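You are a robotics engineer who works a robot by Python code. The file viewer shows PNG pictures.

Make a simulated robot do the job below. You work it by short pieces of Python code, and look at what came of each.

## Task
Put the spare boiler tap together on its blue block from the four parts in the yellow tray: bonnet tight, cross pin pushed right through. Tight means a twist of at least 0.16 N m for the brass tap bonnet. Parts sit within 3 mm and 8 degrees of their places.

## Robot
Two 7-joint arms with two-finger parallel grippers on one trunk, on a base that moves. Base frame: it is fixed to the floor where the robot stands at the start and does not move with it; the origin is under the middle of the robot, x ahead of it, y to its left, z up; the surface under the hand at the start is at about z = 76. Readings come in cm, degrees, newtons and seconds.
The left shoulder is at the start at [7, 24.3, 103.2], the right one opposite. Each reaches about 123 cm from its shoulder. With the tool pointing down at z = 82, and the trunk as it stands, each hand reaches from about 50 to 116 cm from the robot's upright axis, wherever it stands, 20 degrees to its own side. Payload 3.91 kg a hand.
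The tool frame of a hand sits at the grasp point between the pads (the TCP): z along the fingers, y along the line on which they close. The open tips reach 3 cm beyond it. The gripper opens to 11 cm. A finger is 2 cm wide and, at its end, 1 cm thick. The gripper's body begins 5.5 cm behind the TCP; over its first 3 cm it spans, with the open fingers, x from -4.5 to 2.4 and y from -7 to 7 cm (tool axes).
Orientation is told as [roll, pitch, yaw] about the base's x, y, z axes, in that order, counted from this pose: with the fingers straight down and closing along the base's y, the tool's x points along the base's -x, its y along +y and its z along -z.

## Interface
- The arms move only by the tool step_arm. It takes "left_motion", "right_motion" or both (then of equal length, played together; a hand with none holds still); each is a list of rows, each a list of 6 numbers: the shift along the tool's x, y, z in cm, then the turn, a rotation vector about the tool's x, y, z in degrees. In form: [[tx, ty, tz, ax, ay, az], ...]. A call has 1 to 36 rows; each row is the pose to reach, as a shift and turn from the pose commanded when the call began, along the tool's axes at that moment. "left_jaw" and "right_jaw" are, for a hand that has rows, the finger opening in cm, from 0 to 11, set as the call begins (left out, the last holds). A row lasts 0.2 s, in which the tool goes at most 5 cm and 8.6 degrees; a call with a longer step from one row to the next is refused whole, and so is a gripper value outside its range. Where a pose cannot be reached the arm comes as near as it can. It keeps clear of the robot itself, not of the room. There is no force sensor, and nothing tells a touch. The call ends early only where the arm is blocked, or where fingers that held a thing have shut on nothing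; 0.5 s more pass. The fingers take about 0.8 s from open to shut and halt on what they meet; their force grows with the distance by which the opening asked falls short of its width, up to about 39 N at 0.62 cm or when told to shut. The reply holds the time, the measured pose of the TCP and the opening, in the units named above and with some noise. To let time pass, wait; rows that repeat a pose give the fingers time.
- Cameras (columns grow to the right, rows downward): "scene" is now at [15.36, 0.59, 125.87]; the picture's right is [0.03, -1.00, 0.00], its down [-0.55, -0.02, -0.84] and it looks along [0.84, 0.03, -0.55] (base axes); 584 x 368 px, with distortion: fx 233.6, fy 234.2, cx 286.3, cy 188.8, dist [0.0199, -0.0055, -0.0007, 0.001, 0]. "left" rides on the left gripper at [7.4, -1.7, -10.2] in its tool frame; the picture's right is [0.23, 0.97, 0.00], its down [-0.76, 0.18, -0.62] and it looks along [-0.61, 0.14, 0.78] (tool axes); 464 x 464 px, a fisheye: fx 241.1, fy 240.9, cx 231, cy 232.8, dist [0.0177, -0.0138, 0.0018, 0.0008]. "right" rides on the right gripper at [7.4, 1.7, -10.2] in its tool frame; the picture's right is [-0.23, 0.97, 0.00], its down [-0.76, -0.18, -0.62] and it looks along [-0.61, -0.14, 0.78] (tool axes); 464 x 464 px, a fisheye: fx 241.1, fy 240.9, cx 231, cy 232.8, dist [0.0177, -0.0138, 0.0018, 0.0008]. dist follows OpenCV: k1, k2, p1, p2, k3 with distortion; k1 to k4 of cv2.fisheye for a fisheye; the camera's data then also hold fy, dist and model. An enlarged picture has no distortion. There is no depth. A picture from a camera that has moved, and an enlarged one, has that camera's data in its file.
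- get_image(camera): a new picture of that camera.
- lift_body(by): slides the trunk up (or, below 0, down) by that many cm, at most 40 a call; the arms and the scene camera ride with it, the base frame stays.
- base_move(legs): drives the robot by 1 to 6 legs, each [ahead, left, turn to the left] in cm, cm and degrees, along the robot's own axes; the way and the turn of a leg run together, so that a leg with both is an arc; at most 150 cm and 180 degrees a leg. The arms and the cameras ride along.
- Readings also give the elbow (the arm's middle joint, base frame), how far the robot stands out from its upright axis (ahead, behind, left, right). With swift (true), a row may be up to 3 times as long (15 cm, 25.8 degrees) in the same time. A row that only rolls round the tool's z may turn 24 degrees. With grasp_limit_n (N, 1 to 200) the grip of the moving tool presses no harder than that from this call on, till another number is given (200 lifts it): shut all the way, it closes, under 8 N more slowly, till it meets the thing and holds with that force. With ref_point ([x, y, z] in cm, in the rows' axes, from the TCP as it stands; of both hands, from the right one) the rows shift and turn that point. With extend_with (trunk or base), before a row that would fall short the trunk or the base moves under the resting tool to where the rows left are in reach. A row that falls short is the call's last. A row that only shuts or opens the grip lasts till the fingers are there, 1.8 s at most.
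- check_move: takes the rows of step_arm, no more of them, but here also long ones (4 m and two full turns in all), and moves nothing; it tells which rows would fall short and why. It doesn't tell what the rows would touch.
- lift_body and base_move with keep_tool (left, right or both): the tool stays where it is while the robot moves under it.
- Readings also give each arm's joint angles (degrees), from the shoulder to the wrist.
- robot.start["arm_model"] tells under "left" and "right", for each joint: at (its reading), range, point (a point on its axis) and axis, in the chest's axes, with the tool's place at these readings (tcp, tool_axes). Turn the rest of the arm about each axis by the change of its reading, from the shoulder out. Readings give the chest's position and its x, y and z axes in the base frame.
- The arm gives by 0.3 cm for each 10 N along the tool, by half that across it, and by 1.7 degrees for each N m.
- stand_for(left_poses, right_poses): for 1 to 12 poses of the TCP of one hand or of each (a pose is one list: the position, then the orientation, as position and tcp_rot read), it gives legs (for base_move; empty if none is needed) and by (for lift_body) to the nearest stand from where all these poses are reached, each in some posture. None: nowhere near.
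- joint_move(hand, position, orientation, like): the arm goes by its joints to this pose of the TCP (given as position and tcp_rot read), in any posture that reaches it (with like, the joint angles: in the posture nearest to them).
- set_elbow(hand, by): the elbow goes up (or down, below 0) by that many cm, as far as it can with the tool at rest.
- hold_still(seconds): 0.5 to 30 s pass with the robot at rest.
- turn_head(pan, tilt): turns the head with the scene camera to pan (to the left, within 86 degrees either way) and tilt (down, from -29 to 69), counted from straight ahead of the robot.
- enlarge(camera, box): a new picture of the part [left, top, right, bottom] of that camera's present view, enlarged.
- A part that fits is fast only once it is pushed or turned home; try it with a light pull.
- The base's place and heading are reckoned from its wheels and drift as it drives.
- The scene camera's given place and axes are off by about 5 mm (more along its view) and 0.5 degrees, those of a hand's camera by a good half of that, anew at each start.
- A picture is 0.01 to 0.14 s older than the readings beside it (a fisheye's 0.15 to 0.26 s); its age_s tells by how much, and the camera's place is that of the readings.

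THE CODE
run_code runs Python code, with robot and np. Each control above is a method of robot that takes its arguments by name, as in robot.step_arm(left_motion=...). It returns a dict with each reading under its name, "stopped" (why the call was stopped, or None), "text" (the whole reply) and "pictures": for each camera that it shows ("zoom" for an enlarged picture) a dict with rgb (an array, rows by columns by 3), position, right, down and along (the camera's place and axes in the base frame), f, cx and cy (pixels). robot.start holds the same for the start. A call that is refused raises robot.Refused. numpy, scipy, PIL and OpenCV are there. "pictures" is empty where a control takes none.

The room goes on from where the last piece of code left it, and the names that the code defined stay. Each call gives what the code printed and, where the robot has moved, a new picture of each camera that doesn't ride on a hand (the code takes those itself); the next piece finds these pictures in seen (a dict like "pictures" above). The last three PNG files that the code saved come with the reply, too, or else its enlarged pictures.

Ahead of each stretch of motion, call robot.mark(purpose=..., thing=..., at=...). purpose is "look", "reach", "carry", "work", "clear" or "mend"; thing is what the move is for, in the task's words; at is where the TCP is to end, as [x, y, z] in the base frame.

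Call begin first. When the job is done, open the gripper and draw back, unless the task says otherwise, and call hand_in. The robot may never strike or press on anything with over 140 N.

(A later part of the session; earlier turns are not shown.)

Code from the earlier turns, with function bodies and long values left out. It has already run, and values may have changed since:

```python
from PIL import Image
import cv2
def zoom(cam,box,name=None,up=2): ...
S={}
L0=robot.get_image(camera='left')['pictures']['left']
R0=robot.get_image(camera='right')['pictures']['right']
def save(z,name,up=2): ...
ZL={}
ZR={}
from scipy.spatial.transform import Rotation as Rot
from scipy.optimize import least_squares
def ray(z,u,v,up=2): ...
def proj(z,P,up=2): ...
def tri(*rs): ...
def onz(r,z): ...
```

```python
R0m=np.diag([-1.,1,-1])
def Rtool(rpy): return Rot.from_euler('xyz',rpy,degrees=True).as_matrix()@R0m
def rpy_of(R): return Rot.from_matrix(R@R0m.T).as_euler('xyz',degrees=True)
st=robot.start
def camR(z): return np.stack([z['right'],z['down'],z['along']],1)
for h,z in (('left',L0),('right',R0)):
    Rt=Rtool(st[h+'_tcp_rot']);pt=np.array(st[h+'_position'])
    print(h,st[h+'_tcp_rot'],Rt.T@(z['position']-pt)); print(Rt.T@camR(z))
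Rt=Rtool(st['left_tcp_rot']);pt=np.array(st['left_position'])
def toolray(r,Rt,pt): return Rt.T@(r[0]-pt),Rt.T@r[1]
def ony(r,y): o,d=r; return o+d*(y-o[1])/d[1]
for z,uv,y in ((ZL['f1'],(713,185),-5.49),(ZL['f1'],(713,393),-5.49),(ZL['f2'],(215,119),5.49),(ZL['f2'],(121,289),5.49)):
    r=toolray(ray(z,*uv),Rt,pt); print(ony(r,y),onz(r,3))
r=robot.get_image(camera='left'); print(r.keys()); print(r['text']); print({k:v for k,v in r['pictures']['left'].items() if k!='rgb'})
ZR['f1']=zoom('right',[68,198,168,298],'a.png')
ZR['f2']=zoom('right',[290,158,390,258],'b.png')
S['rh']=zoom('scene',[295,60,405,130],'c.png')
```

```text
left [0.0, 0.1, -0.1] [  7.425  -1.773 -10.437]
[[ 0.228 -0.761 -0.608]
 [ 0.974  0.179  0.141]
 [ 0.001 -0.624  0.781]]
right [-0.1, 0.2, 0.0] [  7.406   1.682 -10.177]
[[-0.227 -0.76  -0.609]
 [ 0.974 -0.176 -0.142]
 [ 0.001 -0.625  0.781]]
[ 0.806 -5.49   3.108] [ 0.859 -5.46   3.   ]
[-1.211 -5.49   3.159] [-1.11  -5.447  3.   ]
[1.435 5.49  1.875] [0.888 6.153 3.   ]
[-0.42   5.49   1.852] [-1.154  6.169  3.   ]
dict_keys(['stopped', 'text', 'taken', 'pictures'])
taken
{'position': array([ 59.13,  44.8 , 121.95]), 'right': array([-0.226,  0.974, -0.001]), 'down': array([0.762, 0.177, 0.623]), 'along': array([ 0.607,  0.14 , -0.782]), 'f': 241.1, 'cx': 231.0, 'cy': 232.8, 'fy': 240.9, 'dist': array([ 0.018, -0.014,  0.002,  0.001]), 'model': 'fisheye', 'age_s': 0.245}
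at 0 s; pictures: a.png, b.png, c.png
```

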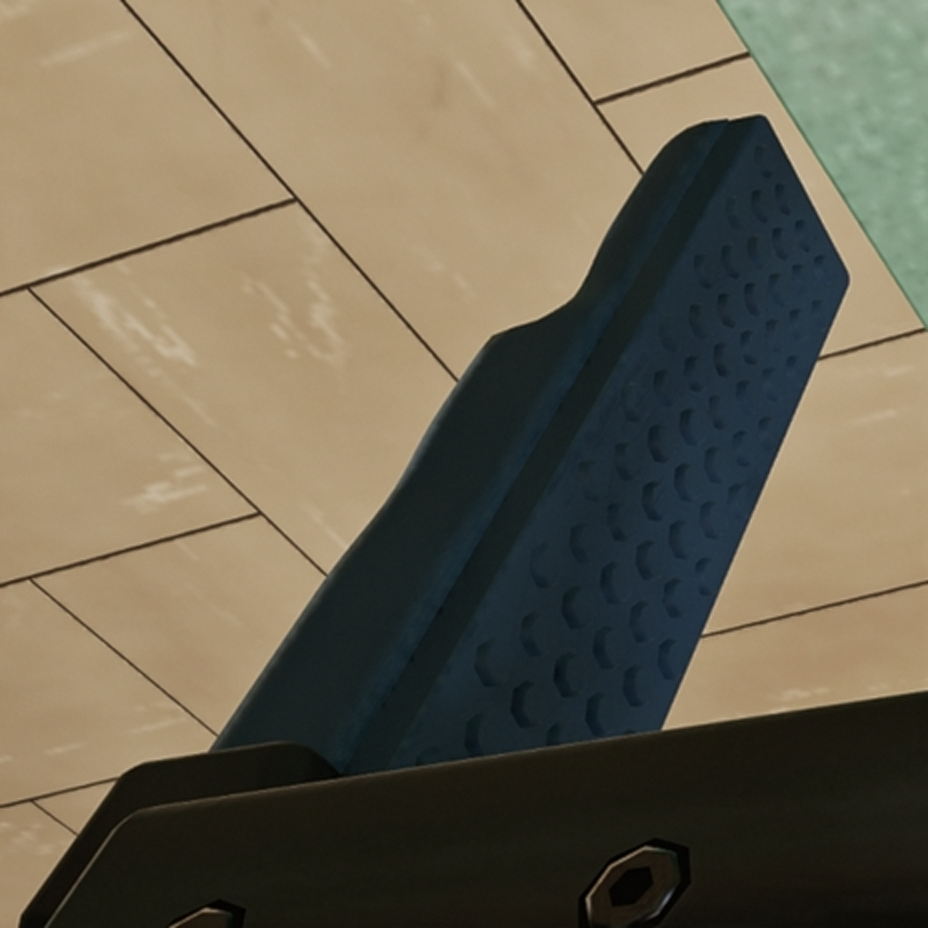

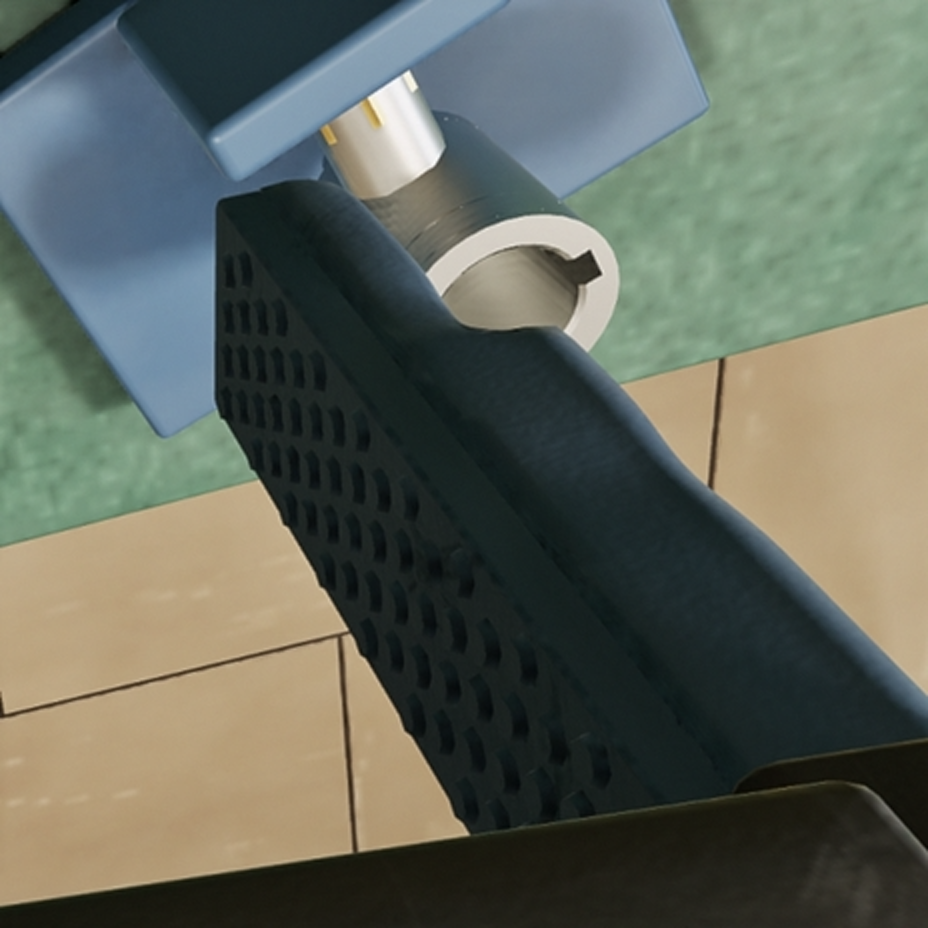

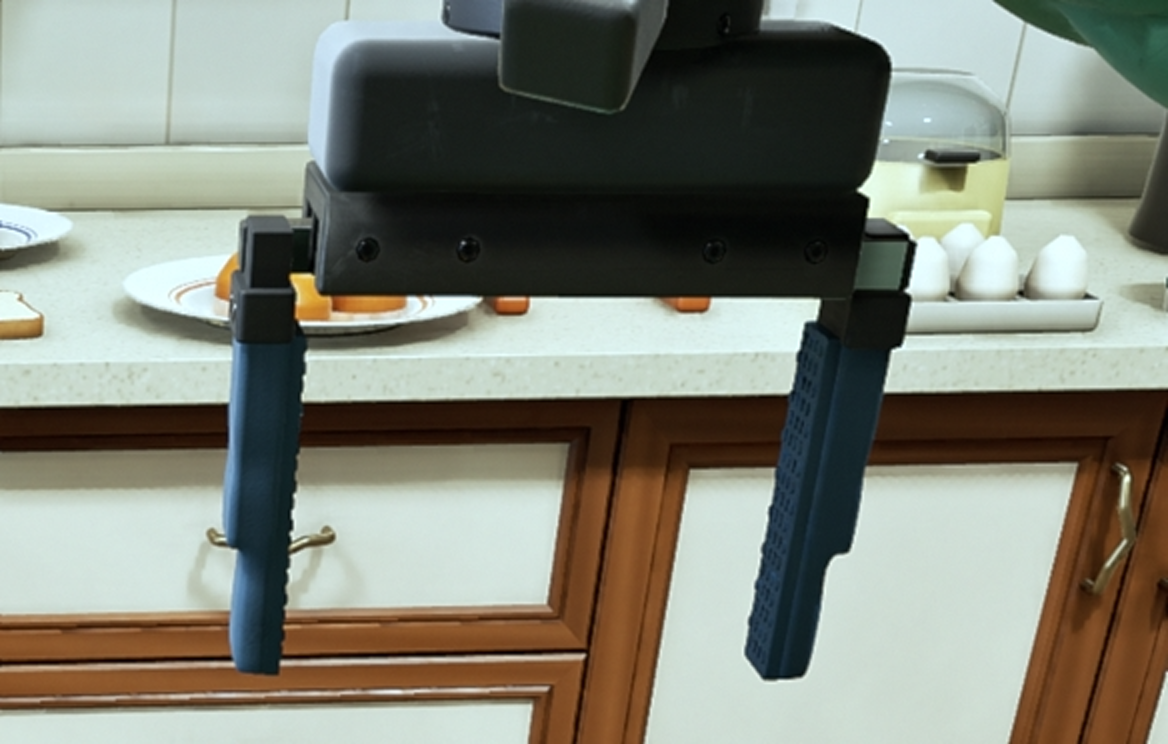

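```python
def orth(M): 
    U,_,V=np.linalg.svd(M); return U@V
HE={'left':(np.array([7.41,-1.71,-10.2]),orth(np.array([[.2275,-.7605,-.6085],[.974,.1775,.1418],[0,-.6245,.781]]))),
    'right':(np.array([7.41,1.71,-10.2]),orth(np.array([[-.2275,-.7605,-.6085],[.974,-.1775,-.1418],[0,-.6245,.781]])))}
def toolpose(z,h):
    R=orth(camR(z))@HE[h][1].T
    return np.array(z['position'])-R@HE[h][0],R
# table-texture matches between cameras
def rect(z,x0,y0,n,res,zz=76.):
    g=np.arange(n)*res
    X,Y=np.meshgrid(x0+g,y0+g,indexing='ij')
    uv=proj(z,np.stack([X.ravel(),Y.ravel(),np.full(n*n,zz)],1),up=1).reshape(n,n,2).astype(np.float32)
    return cv2.remap(z['rgb'],uv[...,0],uv[...,1],cv2.INTER_CUBIC)
S0=robot.get_image(camera='scene')['pictures']['scene']
def projS(z,P):
    c=(np.atleast_2d(P)-z['position'])@camR(z)
    K=np.array([[z['f'],0,z['cx']],[0,z['fy'],z['cy']],[0,0,1.]])
    return cv2.projectPoints(c,np.zeros(3),np.zeros(3),K,np.array(z['dist'],float))[0].reshape(-1,2)
def zat(cam,full,P,half,name=None,up=2):
    u,v=(projS(full,P) if cam=='scene' else proj(full,P,up=1))[0]
    H,W=full['rgb'].shape[:2]
    hx=half*(W/H); 
    u=np.clip(u,hx,W-hx); v=np.clip(v,half,H-half)
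    z=zoom(cam,[u-hx,v-half,u+hx,v+half],name,up); z['cam']=cam
    return z
ims=[]
for P in ([80,22,76],[66,4,76],[85,35,76]):
    row=[]
    for cam,full in (('scene',S0),('left',L0),('right',R0)):
        z=zat(cam,full,np.array(P,float),30)
        row.append(rect(z,P[0]-6,P[1]-6,240,.05))
    ims.append(np.hstack(row))
Image.fromarray(np.vstack(ims)).save('a.png')
```

```text
at 0 s; pictures: a.png
```

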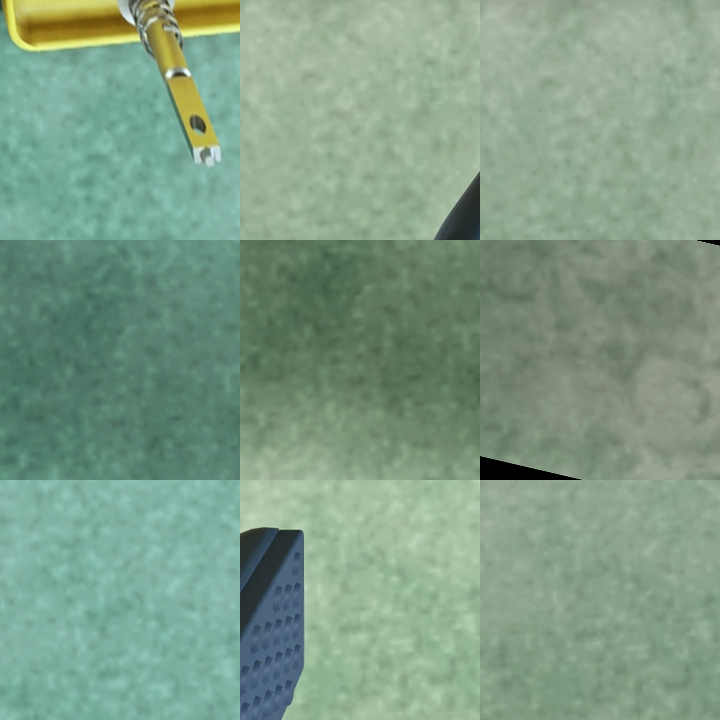

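```python
def hp(im):
    g=cv2.cvtColor(im,cv2.COLOR_RGB2GRAY).astype(np.float32)
    hsv=im.astype(np.float32); m=((hsv[...,1]>hsv[...,0]*0.99)&(hsv[...,1]>hsv[...,2]*1.0)&(g>40)&(hsv[...,2]>0.5*hsv[...,1])).astype(np.uint8)
    m=cv2.erode(m,np.ones((15,15),np.uint8)).astype(np.float32)
    g=np.log(g+5)
    d=cv2.GaussianBlur(g,(0,0),1.5)-cv2.GaussianBlur(g*m,(0,0),6)/(cv2.GaussianBlur(m,(0,0),6)+1e-3)
    return np.clip(d,-.08,.08)*m
def match(za,zb,P,zz=76.,n=120,s=50,res=.05):
    A=hp(rect(za,P[0]-n/2*res,P[1]-n/2*res,n+1,res,zz)); N=n+2*s
    B=hp(rect(zb,P[0]-N/2*res,P[1]-N/2*res,N+1,res,zz))
    if (A!=0).mean()<.6 or (B!=0).mean()<.5: return None
    c=cv2.matchTemplate(B,A,cv2.TM_CCOEFF_NORMED); i,j=np.unravel_index(c.argmax(),c.shape)
    if not(0<i<2*s and 0<j<2*s): return None
    di=.5*(c[i-1,j]-c[i+1,j])/(c[i-1,j]-2*c[i,j]+c[i+1,j]); dj=.5*(c[i,j-1]-c[i,j+1])/(c[i,j-1]-2*c[i,j]+c[i,j+1])
    return float(c[i,j]),np.array([(i+di-s)*res,(j+dj-s)*res,0])
def infov(full,P,lim=205):
    uv=proj(full,P,up=1)[0]; return np.hypot(uv[0]-231,uv[1]-232)<lim
TP=[np.array([x,y,76.]) for x,y in [(52,8),(62,8),(72,10),(52,-5),(62,-5),(72,-5),(55,-20),(70,-20),(85,-18),(84,18),(86,28),(82,38),(55,44),(68,44),(55,58),(70,58),(84,52),(92,20)]]
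TS=[zat('scene',S0,P,28) for P in TP]
OBS=[]  # (point name, camera, shot id, direction in camera axes, sigma rad)
SHOT={}
def addobs(name,cam,shot,z,u,v,sig=None,up=2):
    o,d=ray(z,u,v,up); dc=np.linalg.solve(camR(z),d); dc/=np.linalg.norm(dc)
    SHOT.setdefault((cam,shot),(np.array(z['position'],float),orth(camR(z))))
    OBS.append((name,cam,shot,dc,sig or max(1.0/z['f'],0.0005)))
def addtex(cam,full,shot,half=30,verbose=True):
    out=[]
    for i,P in enumerate(TP):
        if not infov(full,P): continue
        dist=np.linalg.norm(P-full['position'])
        z=zat(cam,full,P,min(70,max(22,241*6.5/dist))); m=match(TS[i],z,P)
        if m and m[0]>.4:
            addobs('t%d'%i,cam,shot,z,*proj(z,P+m[1])[0],sig=0.0007); out.append((i,round(m[0],2),m[1][:2].round(2).tolist()))
    if verbose: print(cam,out)
for i,P in enumerate(TP): addobs('t%d'%i,'scene',0,TS[i],*proj(TS[i],P)[0],sig=0.0005)
addtex('left',L0,0); addtex('right',R0,0)
```

```text
left [(9, 0.95, [-2.16, 0.08]), (11, 0.96, [-2.22, 0.07]), (12, 0.95, [-2.15, -0.0]), (13, 0.89, [-2.16, 0.04]), (14, 0.77, [-2.2, 0.1]), (15, 0.59, [-2.18, 0.16]), (16, 0.96, [-2.26, 0.12])]
right [(4, 0.92, [-1.49, 0.18]), (5, 0.92, [-1.68, 0.21]), (7, 0.59, [-1.68, 0.5]), (8, 0.92, [-1.96, 0.5]), (9, 0.93, [-1.88, -0.02]), (10, 0.95, [-1.9, -0.08]), (17, 0.95, [-2.03, -0.01])]
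at 0 s; pictures: 065_zoom.png, 066_zoom.png, 067_zoom.png
```

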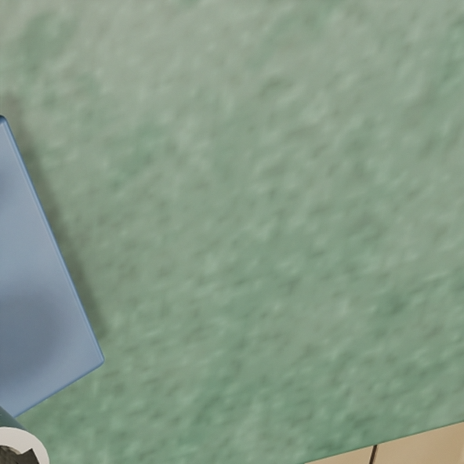

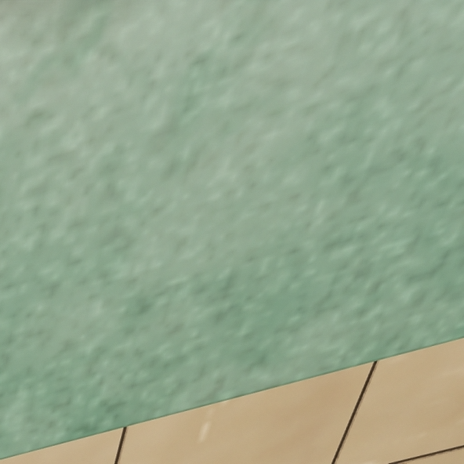

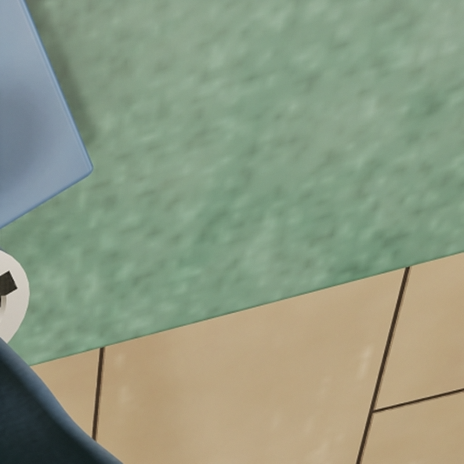

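```python
def A(name,*lst,shot=0,sig=None):
    for cam,z,u,v in lst: addobs(name,cam,shot,z,u,v,sig)
A('stemtip',('scene',S['stem'],505,78),('left',ZL['stem'],312,571),('right',ZR['stem'],357,737),sig=0.0012)
A('bontop',('scene',S['bon'],574,312),('left',ZL['lev'],842,675),('right',ZR['bon'],305,563),sig=0.001)
A('sl1',('scene',S['body'],442,222),('left',ZL['body'],444,580),('right',ZR['body'],626,603),sig=0.0007)
A('sl2',('scene',S['body'],461,243),('left',ZL['body'],418,555),('right',ZR['body'],608,563),sig=0.0007)
A('sl3',('scene',S['body'],681,174),('left',ZL['body'],325,615),sig=0.0007)
A('sl4',('scene',S['body'],701,192),('left',ZL['body'],296,589),sig=0.0007)
A('pintop',('scene',S['lev'],194,302),('left',ZL['lev'],823,392),sig=0.0015)
# finger corners: name F:hand:sx:sy
A('F:left:1:-1',('left',ZL['f1'],713,185),sig=.002);A('F:left:-1:-1',('left',ZL['f1'],713,393),sig=.002)
A('F:left:1:1',('left',ZL['f2'],215,119),sig=.002);A('F:left:-1:1',('left',ZL['f2'],121,289),sig=.002)
A('F:right:1:-1',('right',ZR['f1'],765,113),sig=.002);A('F:right:-1:-1',('right',ZR['f1'],851,279),sig=.002)
A('F:right:1:1',('right',ZR['f2'],216,199),sig=.002);A('F:right:-1:1',('right',ZR['f2'],215,407),sig=.002)
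A('F:left:-1:1',('scene',S['lh'],544,660),sig=.001)
A('F:right:-1:-1',('scene',S['rh'],744,657),sig=.001);A('F:right:1:-1',('scene',S['rh'],763,681),sig=.001)
A('F:right:1:1',('scene',S['rh'],279,675),sig=.001)
WID={}
CAMS=['scene','left','right']
def BA(verbose=True):
    global CAL,PTS,DS,FG
    names=sorted({o[0] for o in OBS if not o[0].startswith('F:')})
    names=[n for n in names if len({(o[1],o[2] if o[1]!='scene' else 0) for o in OBS if o[0]==n})>1]
    obs=[o for o in OBS if o[0] in names or o[0].startswith('F:')]
    shots=list(SHOT)
    P0=[tri(*[(SHOT[(o[1],o[2])][0],SHOT[(o[1],o[2])][1]@o[3]) for o in obs if o[0]==n])[0] for n in names]
    x0=np.r_[np.zeros(18),5.6,3.0,1.0,76,np.zeros(6*len(shots)),np.ravel(P0)]
    def unpack(x):
        cal={c:x[6*i:6*i+6] for i,c in enumerate(CAMS)}
        ds={s:x[22+6*i:28+6*i] for i,s in enumerate(shots)}
        pts=dict(zip(names,x[22+6*len(shots):].reshape(-1,3)))
        return cal,x[18:22],ds,pts
    def f(x,det=False):
        cal,fg,ds,pts=unpack(x); res=[];pose={};tp={}
        Rc={c:Rot.from_rotvec(np.radians(cal[c][3:])).as_matrix() for c in CAMS}
        for s in shots:
            p,R=SHOT[s];d=ds[s]
            R=Rot.from_rotvec(np.radians(d[3:])).as_matrix()@R;p=p+d[:3]
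            if s[0]!='scene':
                Rt=R@HE[s[0]][1].T; tp[s]=(p-Rt@HE[s[0]][0],Rt)
            pose[s]=(p+R@cal[s[0]][:3],R@Rc[s[0]])
            res+=list(d[:3]/.04)+list(d[3:]/.06)
        for c in CAMS:
            k=1 if c=='scene' else .6
            res+=list(cal[c][:3]/(k*np.array([.4,.4,.7])))+list(cal[c][3:]/(k*.45))
        res+=[(fg[0]-5.6)/.1,(fg[1]-3)/.05,(fg[2]-1)/.05]
        for n in names:
            if n[0]=='t' and n[1:].isdigit(): res.append((pts[n][2]-fg[3])/.02)
        D=[]
        for n,c,s,dc,sig in obs:
            if n.startswith('F:'):
                _,h,sx,sy=n.split(':');pt,Rt=tp[(h,s)]
                P=pt+Rt@np.array([int(sx)*fg[2],int(sy)*(fg[0]+(WID.get((h,s),10.98)-10.98)/2),fg[1]])
            else: P=pts[n]
            p,R=pose[(c,s)];v=R.T@(P-p);v/=np.linalg.norm(v)
            e=(v-dc)/sig;res+=list(e);D.append((n,c,s,round(float(np.linalg.norm(e)),1)))
        return D if det else np.array(res)
    sol=least_squares(f,x0,loss='soft_l1',f_scale=2)
    CAL,FG,DS,PTS=unpack(sol.x)
    if verbose:
        print('cost',sol.cost);print(CAL);print('fg',FG)
        print({n:p for n,p in PTS.items() if not(n[0]=='t' and n[1:].isdigit())})
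        print('big',[d for d in f(sol.x,True) if d[3]>1.8])
def cor(z,cam=None,shot=None):
    cam=cam or z['cam']; z=dict(z);R=orth(camR(z));p=np.array(z['position'],float)
    if shot is not None and (cam,shot) in DS:
        d=DS[(cam,shot)];R=Rot.from_rotvec(np.radians(d[3:])).as_matrix()@R;p=p+d[:3]
    z['position']=p+R@CAL[cam][:3];R=R@Rot.from_rotvec(np.radians(CAL[cam][3:])).as_matrix()
    z['right'],z['down'],z['along']=R.T;return z
for d,c in ((S,'scene'),(ZL,'left'),(ZR,'right')):
    for z in d.values(): z['cam']=c
BA();print(DS)
```

```text
cost 11.407578553883438
{'scene': array([ 0.416,  0.814, -0.711, -0.253, -0.475, -0.01 ]), 'left': array([-0.377, -0.155,  0.292, -0.085,  0.016,  0.053]), 'right': array([-0.008, -0.029, -0.175,  0.157,  0.033, -0.229])}
fg [ 5.573  2.988  0.971 76.077]
{'bontop': array([60.851, 25.071, 78.889]), 'pintop': array([51.098, 26.424, 80.745]), 'sl1': array([84.061,  6.509, 88.788]), 'sl2': array([83.496,  6.234, 88.78 ]), 'sl3': array([85.703,  3.345, 88.752]), 'sl4': array([85.102,  3.056, 88.766]), 'stemtip': array([67.649, 21.522, 85.278])}
big []
{('scene', 0): array([-0.005, -0.004, -0.004,  0.004,  0.004,  0.006]), ('left', 0): array([-0.002, -0.001, -0.036,  0.01 ,  0.007, -0.011]), ('right', 0): array([ 0.007,  0.005,  0.041,  0.012, -0.006, -0.01 ])}
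at 0 s; pictures: none, as the robot has not moved
```

```python
def T(*lst): 
    return tri(*[ray(cor(z,shot=z.get('shot',0)),u,v) for z,u,v in lst])
def Z(z,u,v,h): return onz(ray(cor(z,shot=z.get('shot',0)),u,v),h)
s,l=S['stem'],ZL['stem']
print('top corners')
for a,b in (((460,107),(358,546)),((543,105),(265,533)),((553,75),(285,595)),((467,78),(375,605))): print(T((s,*a),(l,*b)))
print('hole',T((s,510,147),(l,348,537)))
print('bar bottom',T((s,489,243),(l,463,532)))
print('rib top corners',T((s,529,490),(l,539,392)),T((s,569,488),(l,504,387)))
print('rib bottom',T((s,547,574),(l,597,388)))
for uv in ((539,392),(504,387),(577,666),(610,669)): print(Z(l,*uv,79.5))
def circ(z,pts,h):
    P=np.array([Z(z,*p,h) for p in pts])[:,:2]
    a=np.linalg.lstsq(np.c_[2*P,np.ones(len(P))],(P**2).sum(1),rcond=None)[0]
    return a[:2],np.sqrt(a[2]+a[0]**2+a[1]**2)
print('cup',circ(l,[(462,448),(497,419),(600,464),(653,570),(640,625),(545,627)],79.5))
print('body outer',circ(S['body'],[(417,210),(572,137),(728,207),(572,281)],88.77),'inner',circ(S['body'],[(465,208),(572,157),(680,208),(572,261)],88.77))
print('bonnet',circ(S['bon'],[(355,355),(640,170),(789,275),(500,464),(690,415),(450,222)],78.89),circ(S['bon'],[(519,322),(590,274),(629,300),(560,350)],78.89))
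print('bonnet bottom',Z(S['bon'],530,597,76.4),Z(S['bon'],820,420,76.4),Z(S['bon'],407,535,76.4))
ZL['lev2']=zoom('left',[100,2,145,30],'a.png'); ZL['lev2']['cam']='left'
print(ZL['lev2']['f'])
S['pin']=zoom('scene',[170,253,204,275],'b.png');S['pin']['cam']='scene'
```

```text
top corners
(array([67.299, 22.018, 85.053]), [0.007, 0.007])
(array([67.402, 20.933, 85.056]), [0.01, 0.01])
(array([68.064, 20.988, 85.045]), [0.001, 0.001])
(array([67.915, 22.093, 85.074]), [0.0, 0.0])
hole (array([67.378, 21.488, 84.351]), [0.006, 0.006])
bar bottom (array([67.321, 22.012, 82.763]), [0.009, 0.009])
rib top corners (array([65.984, 21.594, 79.606]), [0.001, 0.001]) (array([66.056, 21.09 , 79.572]), [0.023, 0.023])
rib bottom (array([65.991, 21.59 , 78.085]), [0.003, 0.003])
[66.002 21.536 79.5  ]
[66.052 21.07  79.5  ]
[69.383 21.42  79.5  ]
[69.313 21.891 79.5  ]
cup (array([67.711, 21.415]), np.float64(1.3272758810538987))
body outer (array([84.584,  4.779]), np.float64(2.103938539084699)) inner (array([84.562,  4.779]), np.float64(1.4871837122807883))
bonnet (array([60.85 , 25.071]), np.float64(2.644368863873788)) (array([60.86 , 25.072]), np.float64(0.6750243704301522))
bonnet bottom [58.351 25.285 76.4  ] [61.506 22.524 76.4  ] [59.317 27.209 76.4  ]
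915.8
at 0 s; pictures: a.png, b.png
```

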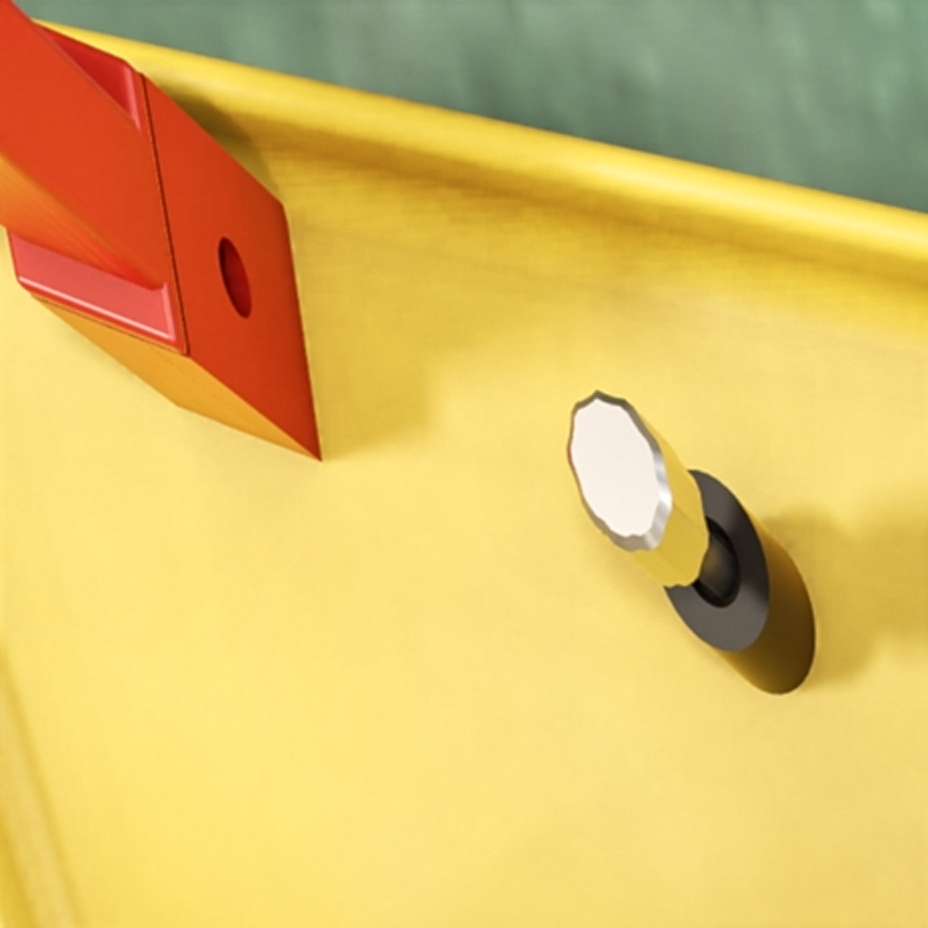

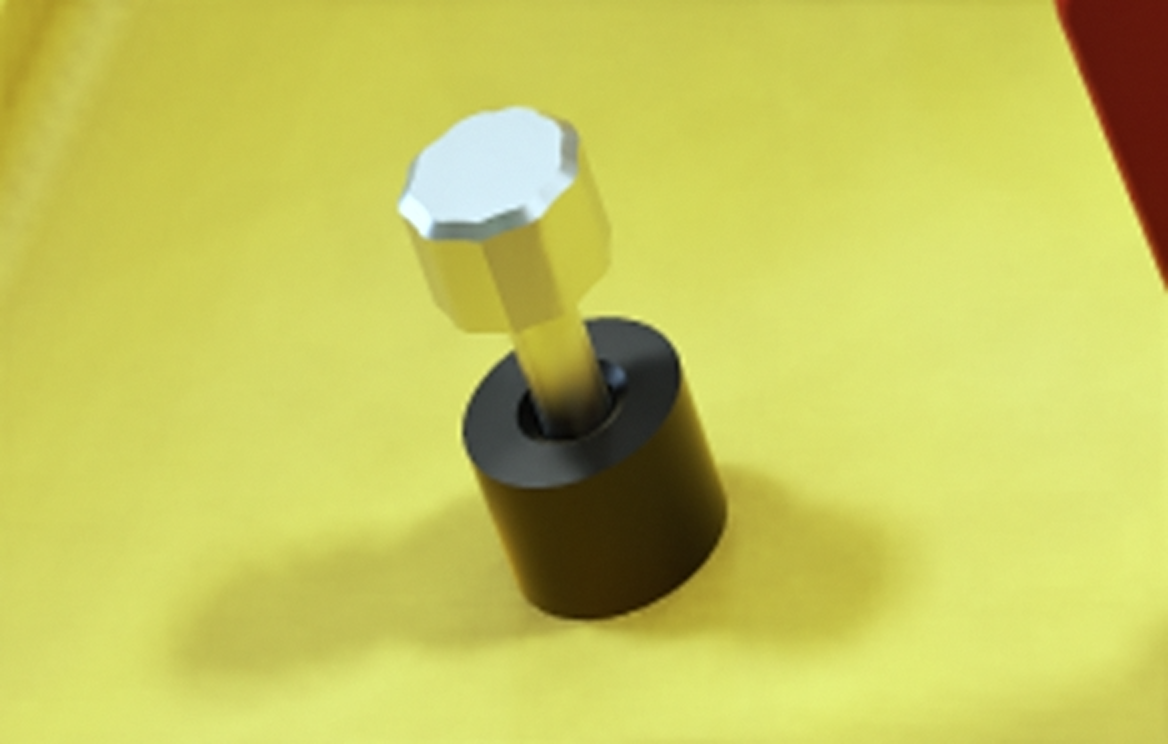

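```python
s,l=S['lev'],ZL['lev2']
print('lever socket top near-left',T((s,648,543),(l,146,76)))
h=T((s,648,543),(l,146,76))[0][2]
print([Z(s,*p,h) for p in ((648,543),(803,551),(862,404))],[Z(l,*p,h) for p in ((146,76),(189,356))])
for hb in (76.4,76.5): print('bottom',Z(s,898,552,hb),Z(l,322,461,hb),Z(l,286,208,hb),Z(l,178,406,hb))
def onplane(z,u,v,p0,n):
    o,d=ray(cor(z,shot=z.get('shot',0)),u,v);return o+d*((p0-o)@n)/(d@n)
a,b=Z(l,146,76,h),Z(l,189,356,h);n=np.cross(b-a,[0,0,1])
print('hole',onplane(l,235,278,a,n),onplane(l,227,238,a,n),onplane(l,244,318,a,n))
print('lever top',T((s,675,135),(ZL['lev'],543,203)))
print('pin top',T((S['pin'],489,165),(l,614,469)))
print(circ(S['pin'],[(398,208),(428,238),(478,240),(530,225),(575,178),(575,128)],80.65))
print('holder',T((S['pin'],572,402),(l,713,561)),circ(S['pin'],[(463,430),(540,488),(681,372),(610,317)],77.9),circ(S['pin'],[(517,414),(560,441),(627,385)],77.9))
print('head bottom',onplane(S['pin'],512,333,np.array([50.5,26.25,80]),np.array([1,.4,0])))
# motion helpers
CMD={h:(np.array(toolpose(z,h)[0]),Rtool([0,0,0])) for h,z in (('left',L0),('right',R0))}
print(CMD, rpy_of(toolpose(L0,'left')[1]))
def rows_to(h,poses):
    p0,Rr=CMD[h]
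    return [list(map(float,np.r_[Rr.T@(np.array(p)-p0),Rot.from_matrix(Rr.T@R).as_rotvec(degrees=True)])) for p,R in poses]
def D(y): return Rtool([0,0,y])
for y0,y1 in ((5.7,-62.9),(5.7,117.1),(95.7,27.1),(-84.3,27.1)):
    print(y0,y1,robot.check_move(left_motion=rows_to('left',[([67.7,21.5,94],D(y0)),([67.7,21.5,86],D(y0)),([67.7,21.5,100],D(y0)),([84.6,4.8,100],D(y1)),([84.6,4.8,94],D(y1))]))['text'])
```

```text
lever socket top near-left (array([48.957, 20.363, 79.26 ]), [0.032, 0.032])
[array([48.985, 20.344, 79.26 ]), array([48.945, 18.449, 79.26 ]), array([51.113, 18.356, 79.26 ])] [array([48.937, 20.389, 79.26 ]), array([51.107, 20.28 , 79.26 ])]
bottom [51.116 18.367 76.4  ] [51.104 20.275 76.4  ] [48.922 20.342 76.4  ] [51.058 18.36  76.4  ]
bottom [51.041 18.329 76.5  ] [51.122 20.328 76.5  ] [48.945 20.396 76.5  ] [51.076 18.418 76.5  ]
hole [50.026 20.334 77.943] [49.72  20.35  77.996] [50.329 20.319 77.864]
lever top (array([50.02 , 19.334, 85.13 ]), [0.109, 0.109])
pin top (array([51.094, 26.385, 80.788]), [0.006, 0.006])
(array([51.131, 26.417]), np.float64(0.6553996221022312))
holder (array([51.082, 26.422, 78.051]), [0.024, 0.024]) (array([51.222, 26.489]), np.float64(0.8036607097437415)) (array([51.251, 26.504]), np.float64(0.4034566121584508))
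head bottom [50.5   26.25  79.612]
{'left': (array([ 66.522,  46.489, 111.733]), array([[-1.,  0.,  0.],
       [ 0.,  1.,  0.],
       [ 0.,  0., -1.]])), 'right': (array([ 72.999, -11.65 , 109.681]), array([[-1.,  0.,  0.],
       [ 0.,  1.,  0.],
       [ 0.,  0., -1.]]))} [-0.07   0.115 -0.07 ]
5.7 -62.9 every row is in reach
5.7 117.1 every row is in reach
95.7 27.1 every row is in reach
-84.3 27.1 every row is in reach
at 0 s; pictures: scene
```

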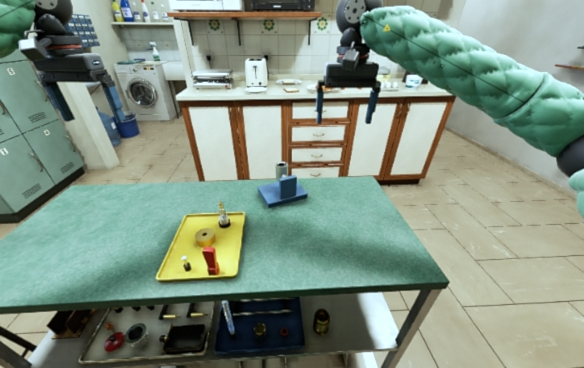

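```python
from scipy.spatial.transform import Slerp
from math import comb
LOG=[]
def play(h,poses,jaw=None,**kw):
    global last
    a={h+'_motion':rows_to(h,poses)}
    if jaw is not None: a[h+'_jaw']=float(jaw)
    last=r=robot.step_arm(**a,**kw)
    CMD[h]=(np.array(poses[-1][0],float),poses[-1][1])
    p=np.array(r[h+'_position']);R=Rtool(r[h+'_tcp_rot'])
    e=(p-CMD[h][0],Rot.from_matrix(R@CMD[h][1].T).as_rotvec(degrees=True));LOG.append((h,e))
    print('t',r['time_s'],'stopped',r['stopped'],'| pos',p,'rot',r[h+'_tcp_rot'],'w',r[h+'_width'],'| err',e[0].round(2),e[1].round(2),'| q',r[h+'_joint angles'],'chest',r['chest position'])
    return r
def curve(h,ctrl,R1=None,v=3.6,w=7.0,rspan=(0,1),nmin=2,start=None):
    p0,Ra=start or CMD[h]; R1=Ra if R1 is None else R1
    C=np.array([p0]+[np.array(c,float) for c in ctrl]);n=len(C)-1
    t=np.linspace(0,1,600);P=sum(comb(n,i)*np.outer((1-t)**(n-i)*t**i,C[i]) for i in range(n+1))
    ds=np.linalg.norm(np.diff(P,axis=0),axis=1);s=np.r_[0,np.cumsum(ds)];s=s/s[-1] if s[-1]>1e-6 else t
    a=np.clip((s-rspan[0])/(rspan[1]-rspan[0]),0,1)
    if rspan!=(0,1): a=a*a*(3-2*a)
    rv=Rot.from_matrix(Ra.T@R1).as_rotvec();ang=np.degrees(np.linalg.norm(rv))
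    c=np.r_[0,np.cumsum(np.maximum(ds/v,np.diff(a)*ang/w)+1e-9)]
    N=max(nmin,int(np.ceil(c[-1]+1.6)))
    wt=np.minimum(1,np.minimum(np.arange(N)+1,N-np.arange(N))/2.6);u=np.cumsum(wt)/wt.sum()*c[-1]
    return [(np.array([np.interp(x,c,P[:,k]) for k in range(3)]),Ra@Rot.from_rotvec(rv*np.interp(x,c,a)).as_matrix()) for x in u]
shot=0
def look(cams=('left',)):
    global shot,FULL
    shot+=1;FULL={}
    for c in set(cams)|{'scene'}:
        z=robot.get_image(camera=c)['pictures'][c];z['cam']=c;z['shot']=shot;FULL[c]=z
        if c!='scene':
            p,R=toolpose(z,c);WID[(c,shot)]=last[c+'_width'];print('shot',shot,c,'tool from cam',p,rpy_of(R))
def zz(cam,P,half,name=None,up=2):
    z=zat(cam,cor(FULL[cam]),np.array(P,float),half,name,up);z['shot']=shot;return z
STEM=np.array([67.67,21.50,85.05])
robot.mark(purpose='reach',thing='tap stem with spring',at=[67.67,21.5,86.0])
play('left',curve('left',[[67.67,24,104],[67.67,21.5,98],[67.67,21.5,90.0]],D(6)),jaw=4.0)
look()
z1=zz('left',[67.67,21.5,84.5],60,'a.png'); save(FULL['left'],'b.png')
```

```text
t 3.4 stopped None | pos [67.65 21.48 89.89] rot [0.2, -0.1, 6.2] w 4.07 | err [-0.02 -0.02 -0.11] [ 0.21 -0.08  0.2 ] | q [92.5, 52.7, -85.3, 118.0, 93.9, -95.2, 71.7] chest [0.94, 0.07, 102.78]
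shot 1 left tool from cam [67.579 21.523 89.889] [0.275 0.072 6.086]
at 3 s; pictures: scene, a.png, b.png
```

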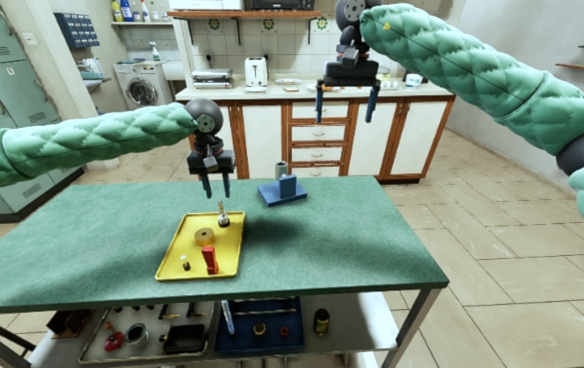

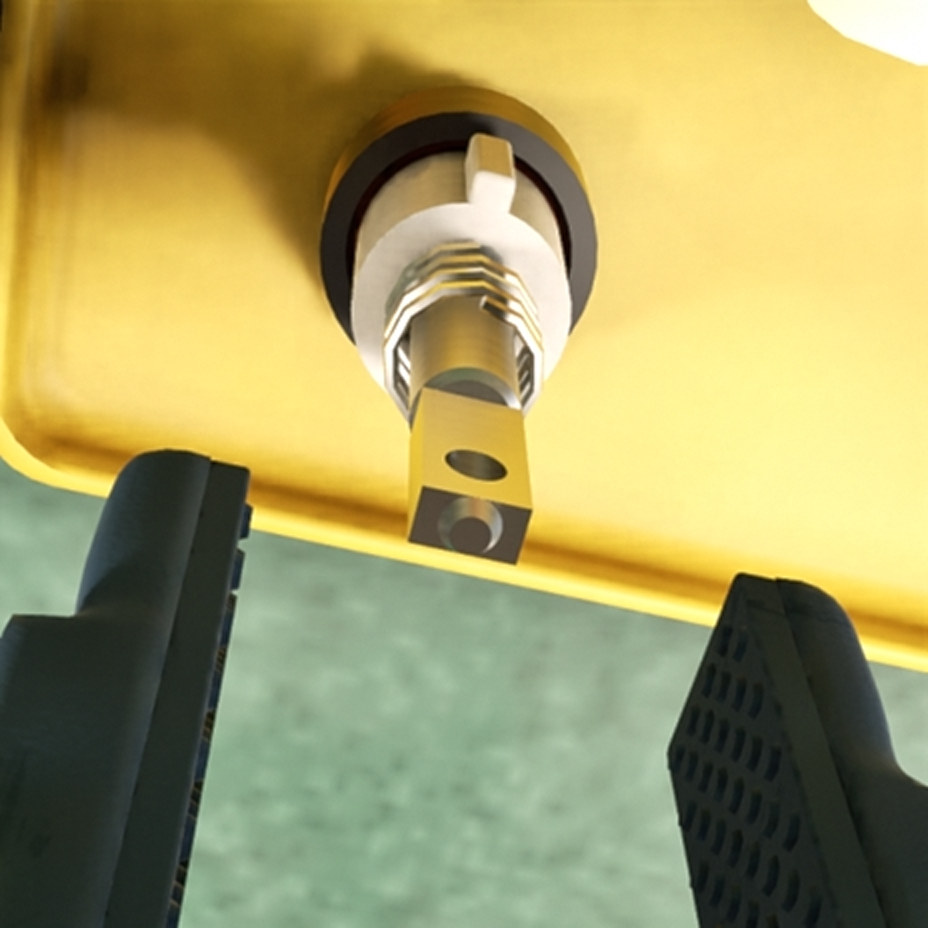

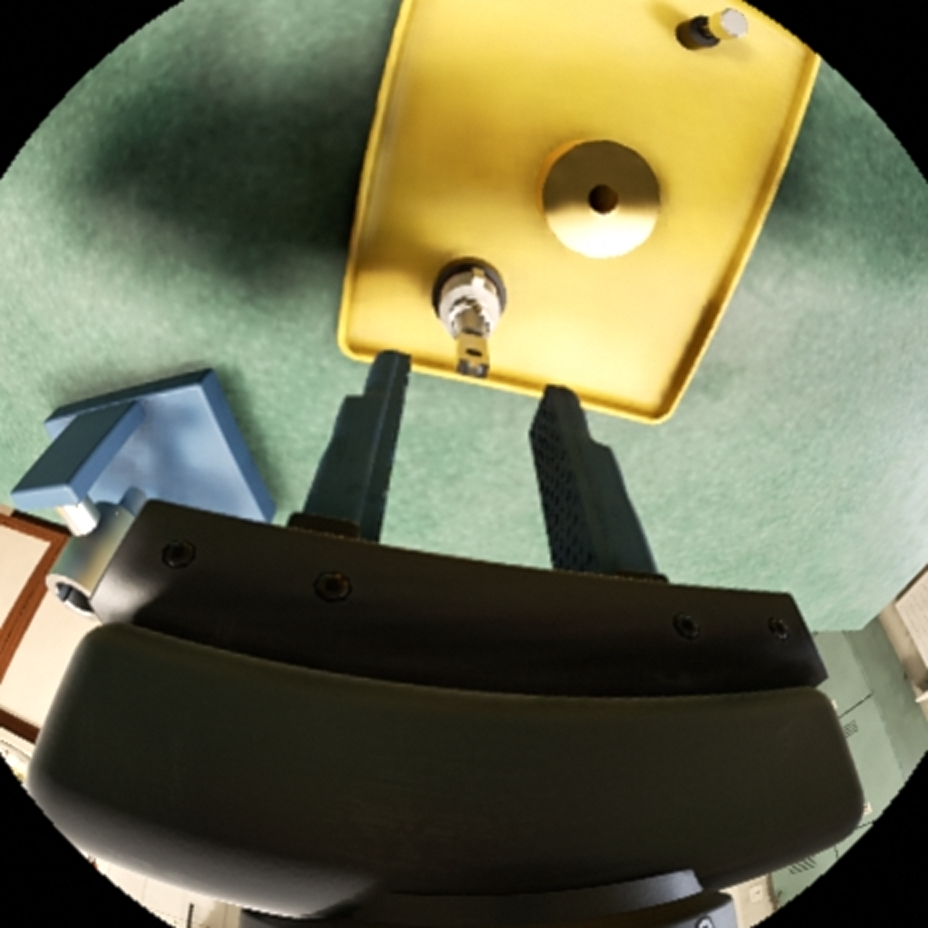

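```python
s,l=S['stem'],ZL['stem']
for i,(a,b,c) in enumerate((((460,107),(358,546),(532,509)),((543,105),(265,533),(423,486)),((553,75),(285,595),(408,541)),((467,78),(375,605),(516,565)))):
    A('sc%d'%i,('scene',s,*a),('left',l,*b),sig=.0007);A('sc%d'%i,('left',z1,*c),shot=1,sig=.0008)
A('stemtip',('left',z1,470,535),shot=1,sig=.001)
A('bontop',('left',FULL['left'],602.5,199),shot=1,sig=.002)
A('pintop',('left',FULL['left'],734,23),shot=1,sig=.003)
A('F:left:1:-1',('left',z1,250,468),shot=1,sig=.002);A('F:left:1:1',('left',z1,736,572),shot=1,sig=.002);A('F:left:-1:1',('left',z1,667,752),shot=1,sig=.002)
addtex('left',FULL['left'],1)
BA();print(DS)
def tool(h='left',sh=None):
    sh=shot if sh is None else sh
    p,R=SHOT[(h,sh)];d=DS[(h,sh)];R=Rot.from_rotvec(np.radians(d[3:])).as_matrix()@R;p=p+d[:3]
    Rt=R@HE[h][1].T;return p-Rt@HE[h][0],Rt
pt,Rt=tool();print(pt,rpy_of(Rt))
for n in ('sc0','sc1','sc2','sc3','stemtip'): print(n,Rt.T@(PTS[n]-pt))
z2=zz('scene',[67.67,21.5,86],24,'a.png')
```

```text
left [(2, 0.59, [-2.14, 0.27]), (10, 0.93, [-2.2, 0.47]), (13, 0.92, [-2.24, 0.6]), (15, 0.91, [-2.25, 0.89]), (16, 0.92, [-2.21, 0.74])]
cost 15.586566676019661
{'scene': array([ 0.372,  0.781, -0.724, -0.29 , -0.462, -0.005]), 'left': array([-0.348, -0.141,  0.319, -0.022, -0.058,  0.038]), 'right': array([-0.012, -0.009, -0.141,  0.249,  0.047, -0.236])}
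fg [ 5.558  2.989  0.965 76.103]
{'bontop': array([60.806, 25.077, 78.908]), 'pintop': array([51.072, 26.432, 80.74 ]), 'sc0': array([67.271, 22.038, 85.07 ]), 'sc1': array([67.369, 20.976, 85.104]), 'sc2': array([67.986, 21.031, 85.07 ]), 'sc3': array([67.876, 22.106, 85.08 ]), 'sl1': array([84.014,  6.521, 88.787]), 'sl2': array([83.449,  6.246, 88.78 ]), 'sl3': array([85.648,  3.366, 88.76 ]), 'sl4': array([85.047,  3.077, 88.775]), 'stemtip': array([67.615, 21.533, 85.291])}
big []
{('scene', 0): array([-0.005, -0.004, -0.004,  0.004,  0.005,  0.006]), ('left', 0): array([-0.01 ,  0.012, -0.037,  0.039,  0.023, -0.007]), ('right', 0): array([ 0.   ,  0.019,  0.042,  0.02 ,  0.001, -0.006]), ('left', 1): array([ 0.014, -0.028, -0.   , -0.038, -0.018, -0.008])}
[67.597 21.488 89.889] [0.235 0.057 6.078]
sc0 [0.261 0.562 4.822]
sc1 [ 0.276 -0.505  4.784]
sc2 [-0.343 -0.516  4.817]
sc3 [-0.347  0.565  4.811]
stemtip [-0.027  0.024  4.598]
at 3 s; pictures: a.png
```

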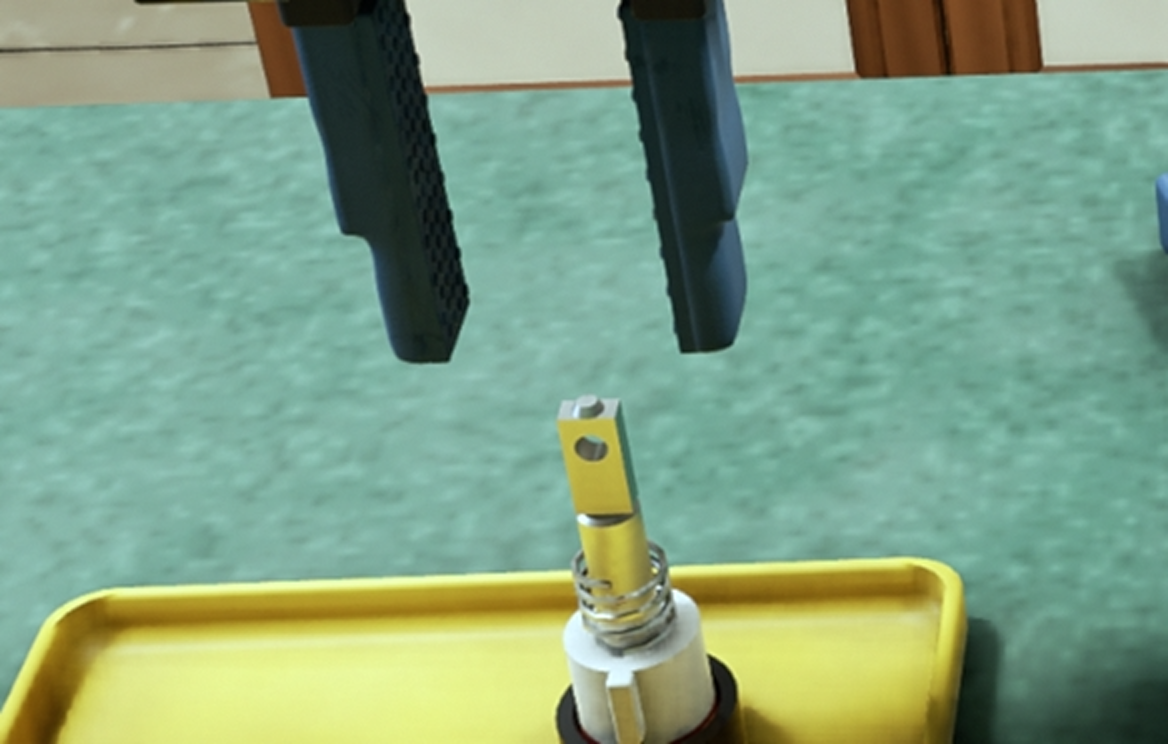

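```python
play('left',curve('left',[[67.69,21.53,86.1]],v=2.2))
play('left',[CMD['left']],jaw=0,grasp_limit_n=30)
assert 0.7<last['left_width']<1.3
BODY=np.mean([PTS['sl%d'%i] for i in (1,2,3,4)],0);print(BODY)
robot.mark(purpose='carry',thing='tap stem with spring',at=[84.54,4.8,93.0])
play('left',curve('left',[[67.69,21.53,95],[67.69,21.53,101],[79,10,103],[84.56,4.8,101],[84.56,4.8,99]],D(-63),rspan=(.12,.95)))
look(('left','right'))
z1=zz('left',BODY+[0,0,1.5],45,'a.png');z2=zz('scene',BODY+[0,0,4],24,'b.png');z3=zz('right',BODY+[0,0,2],40,'c.png')
```

```text
t 4.7 stopped None | pos [67.7  21.46 86.06] rot [0.2, 0.0, 6.2] w 4.07 | err [ 0.01 -0.07 -0.04] [0.2  0.02 0.2 ] | q [89.7, 52.9, -86.3, 118.5, 90.9, -93.1, 71.7] chest [0.94, 0.07, 102.78]
t 6.0 stopped None | pos [67.69 21.45 86.08] rot [0.0, 0.3, 6.2] w 1.05 | err [ 0.   -0.08 -0.02] [-0.03  0.3   0.2 ] | q [89.6, 53.0, -86.2, 118.4, 91.1, -93.0, 71.6] chest [0.92, 0.07, 102.78]
[84.539  4.803 88.775]
t 10.2 stopped None | pos [84.53  4.61 98.89] rot [0.2, 0.4, -63.1] w 1.05 | err [-0.03 -0.19 -0.11] [ 0.45  0.   -0.1 ] | q [96.1, 27.2, -81.8, 87.6, 94.4, -101.2, -1.9] chest [1.11, -0.11, 103.01]
shot 2 right tool from cam [ 73.036 -11.773 109.654] [-0.099  0.151  0.111]
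shot 2 left tool from cam [84.535  4.639 98.993] [  0.053   0.38  -63.001]
at 10 s; pictures: scene, a.png, b.png, c.png
```

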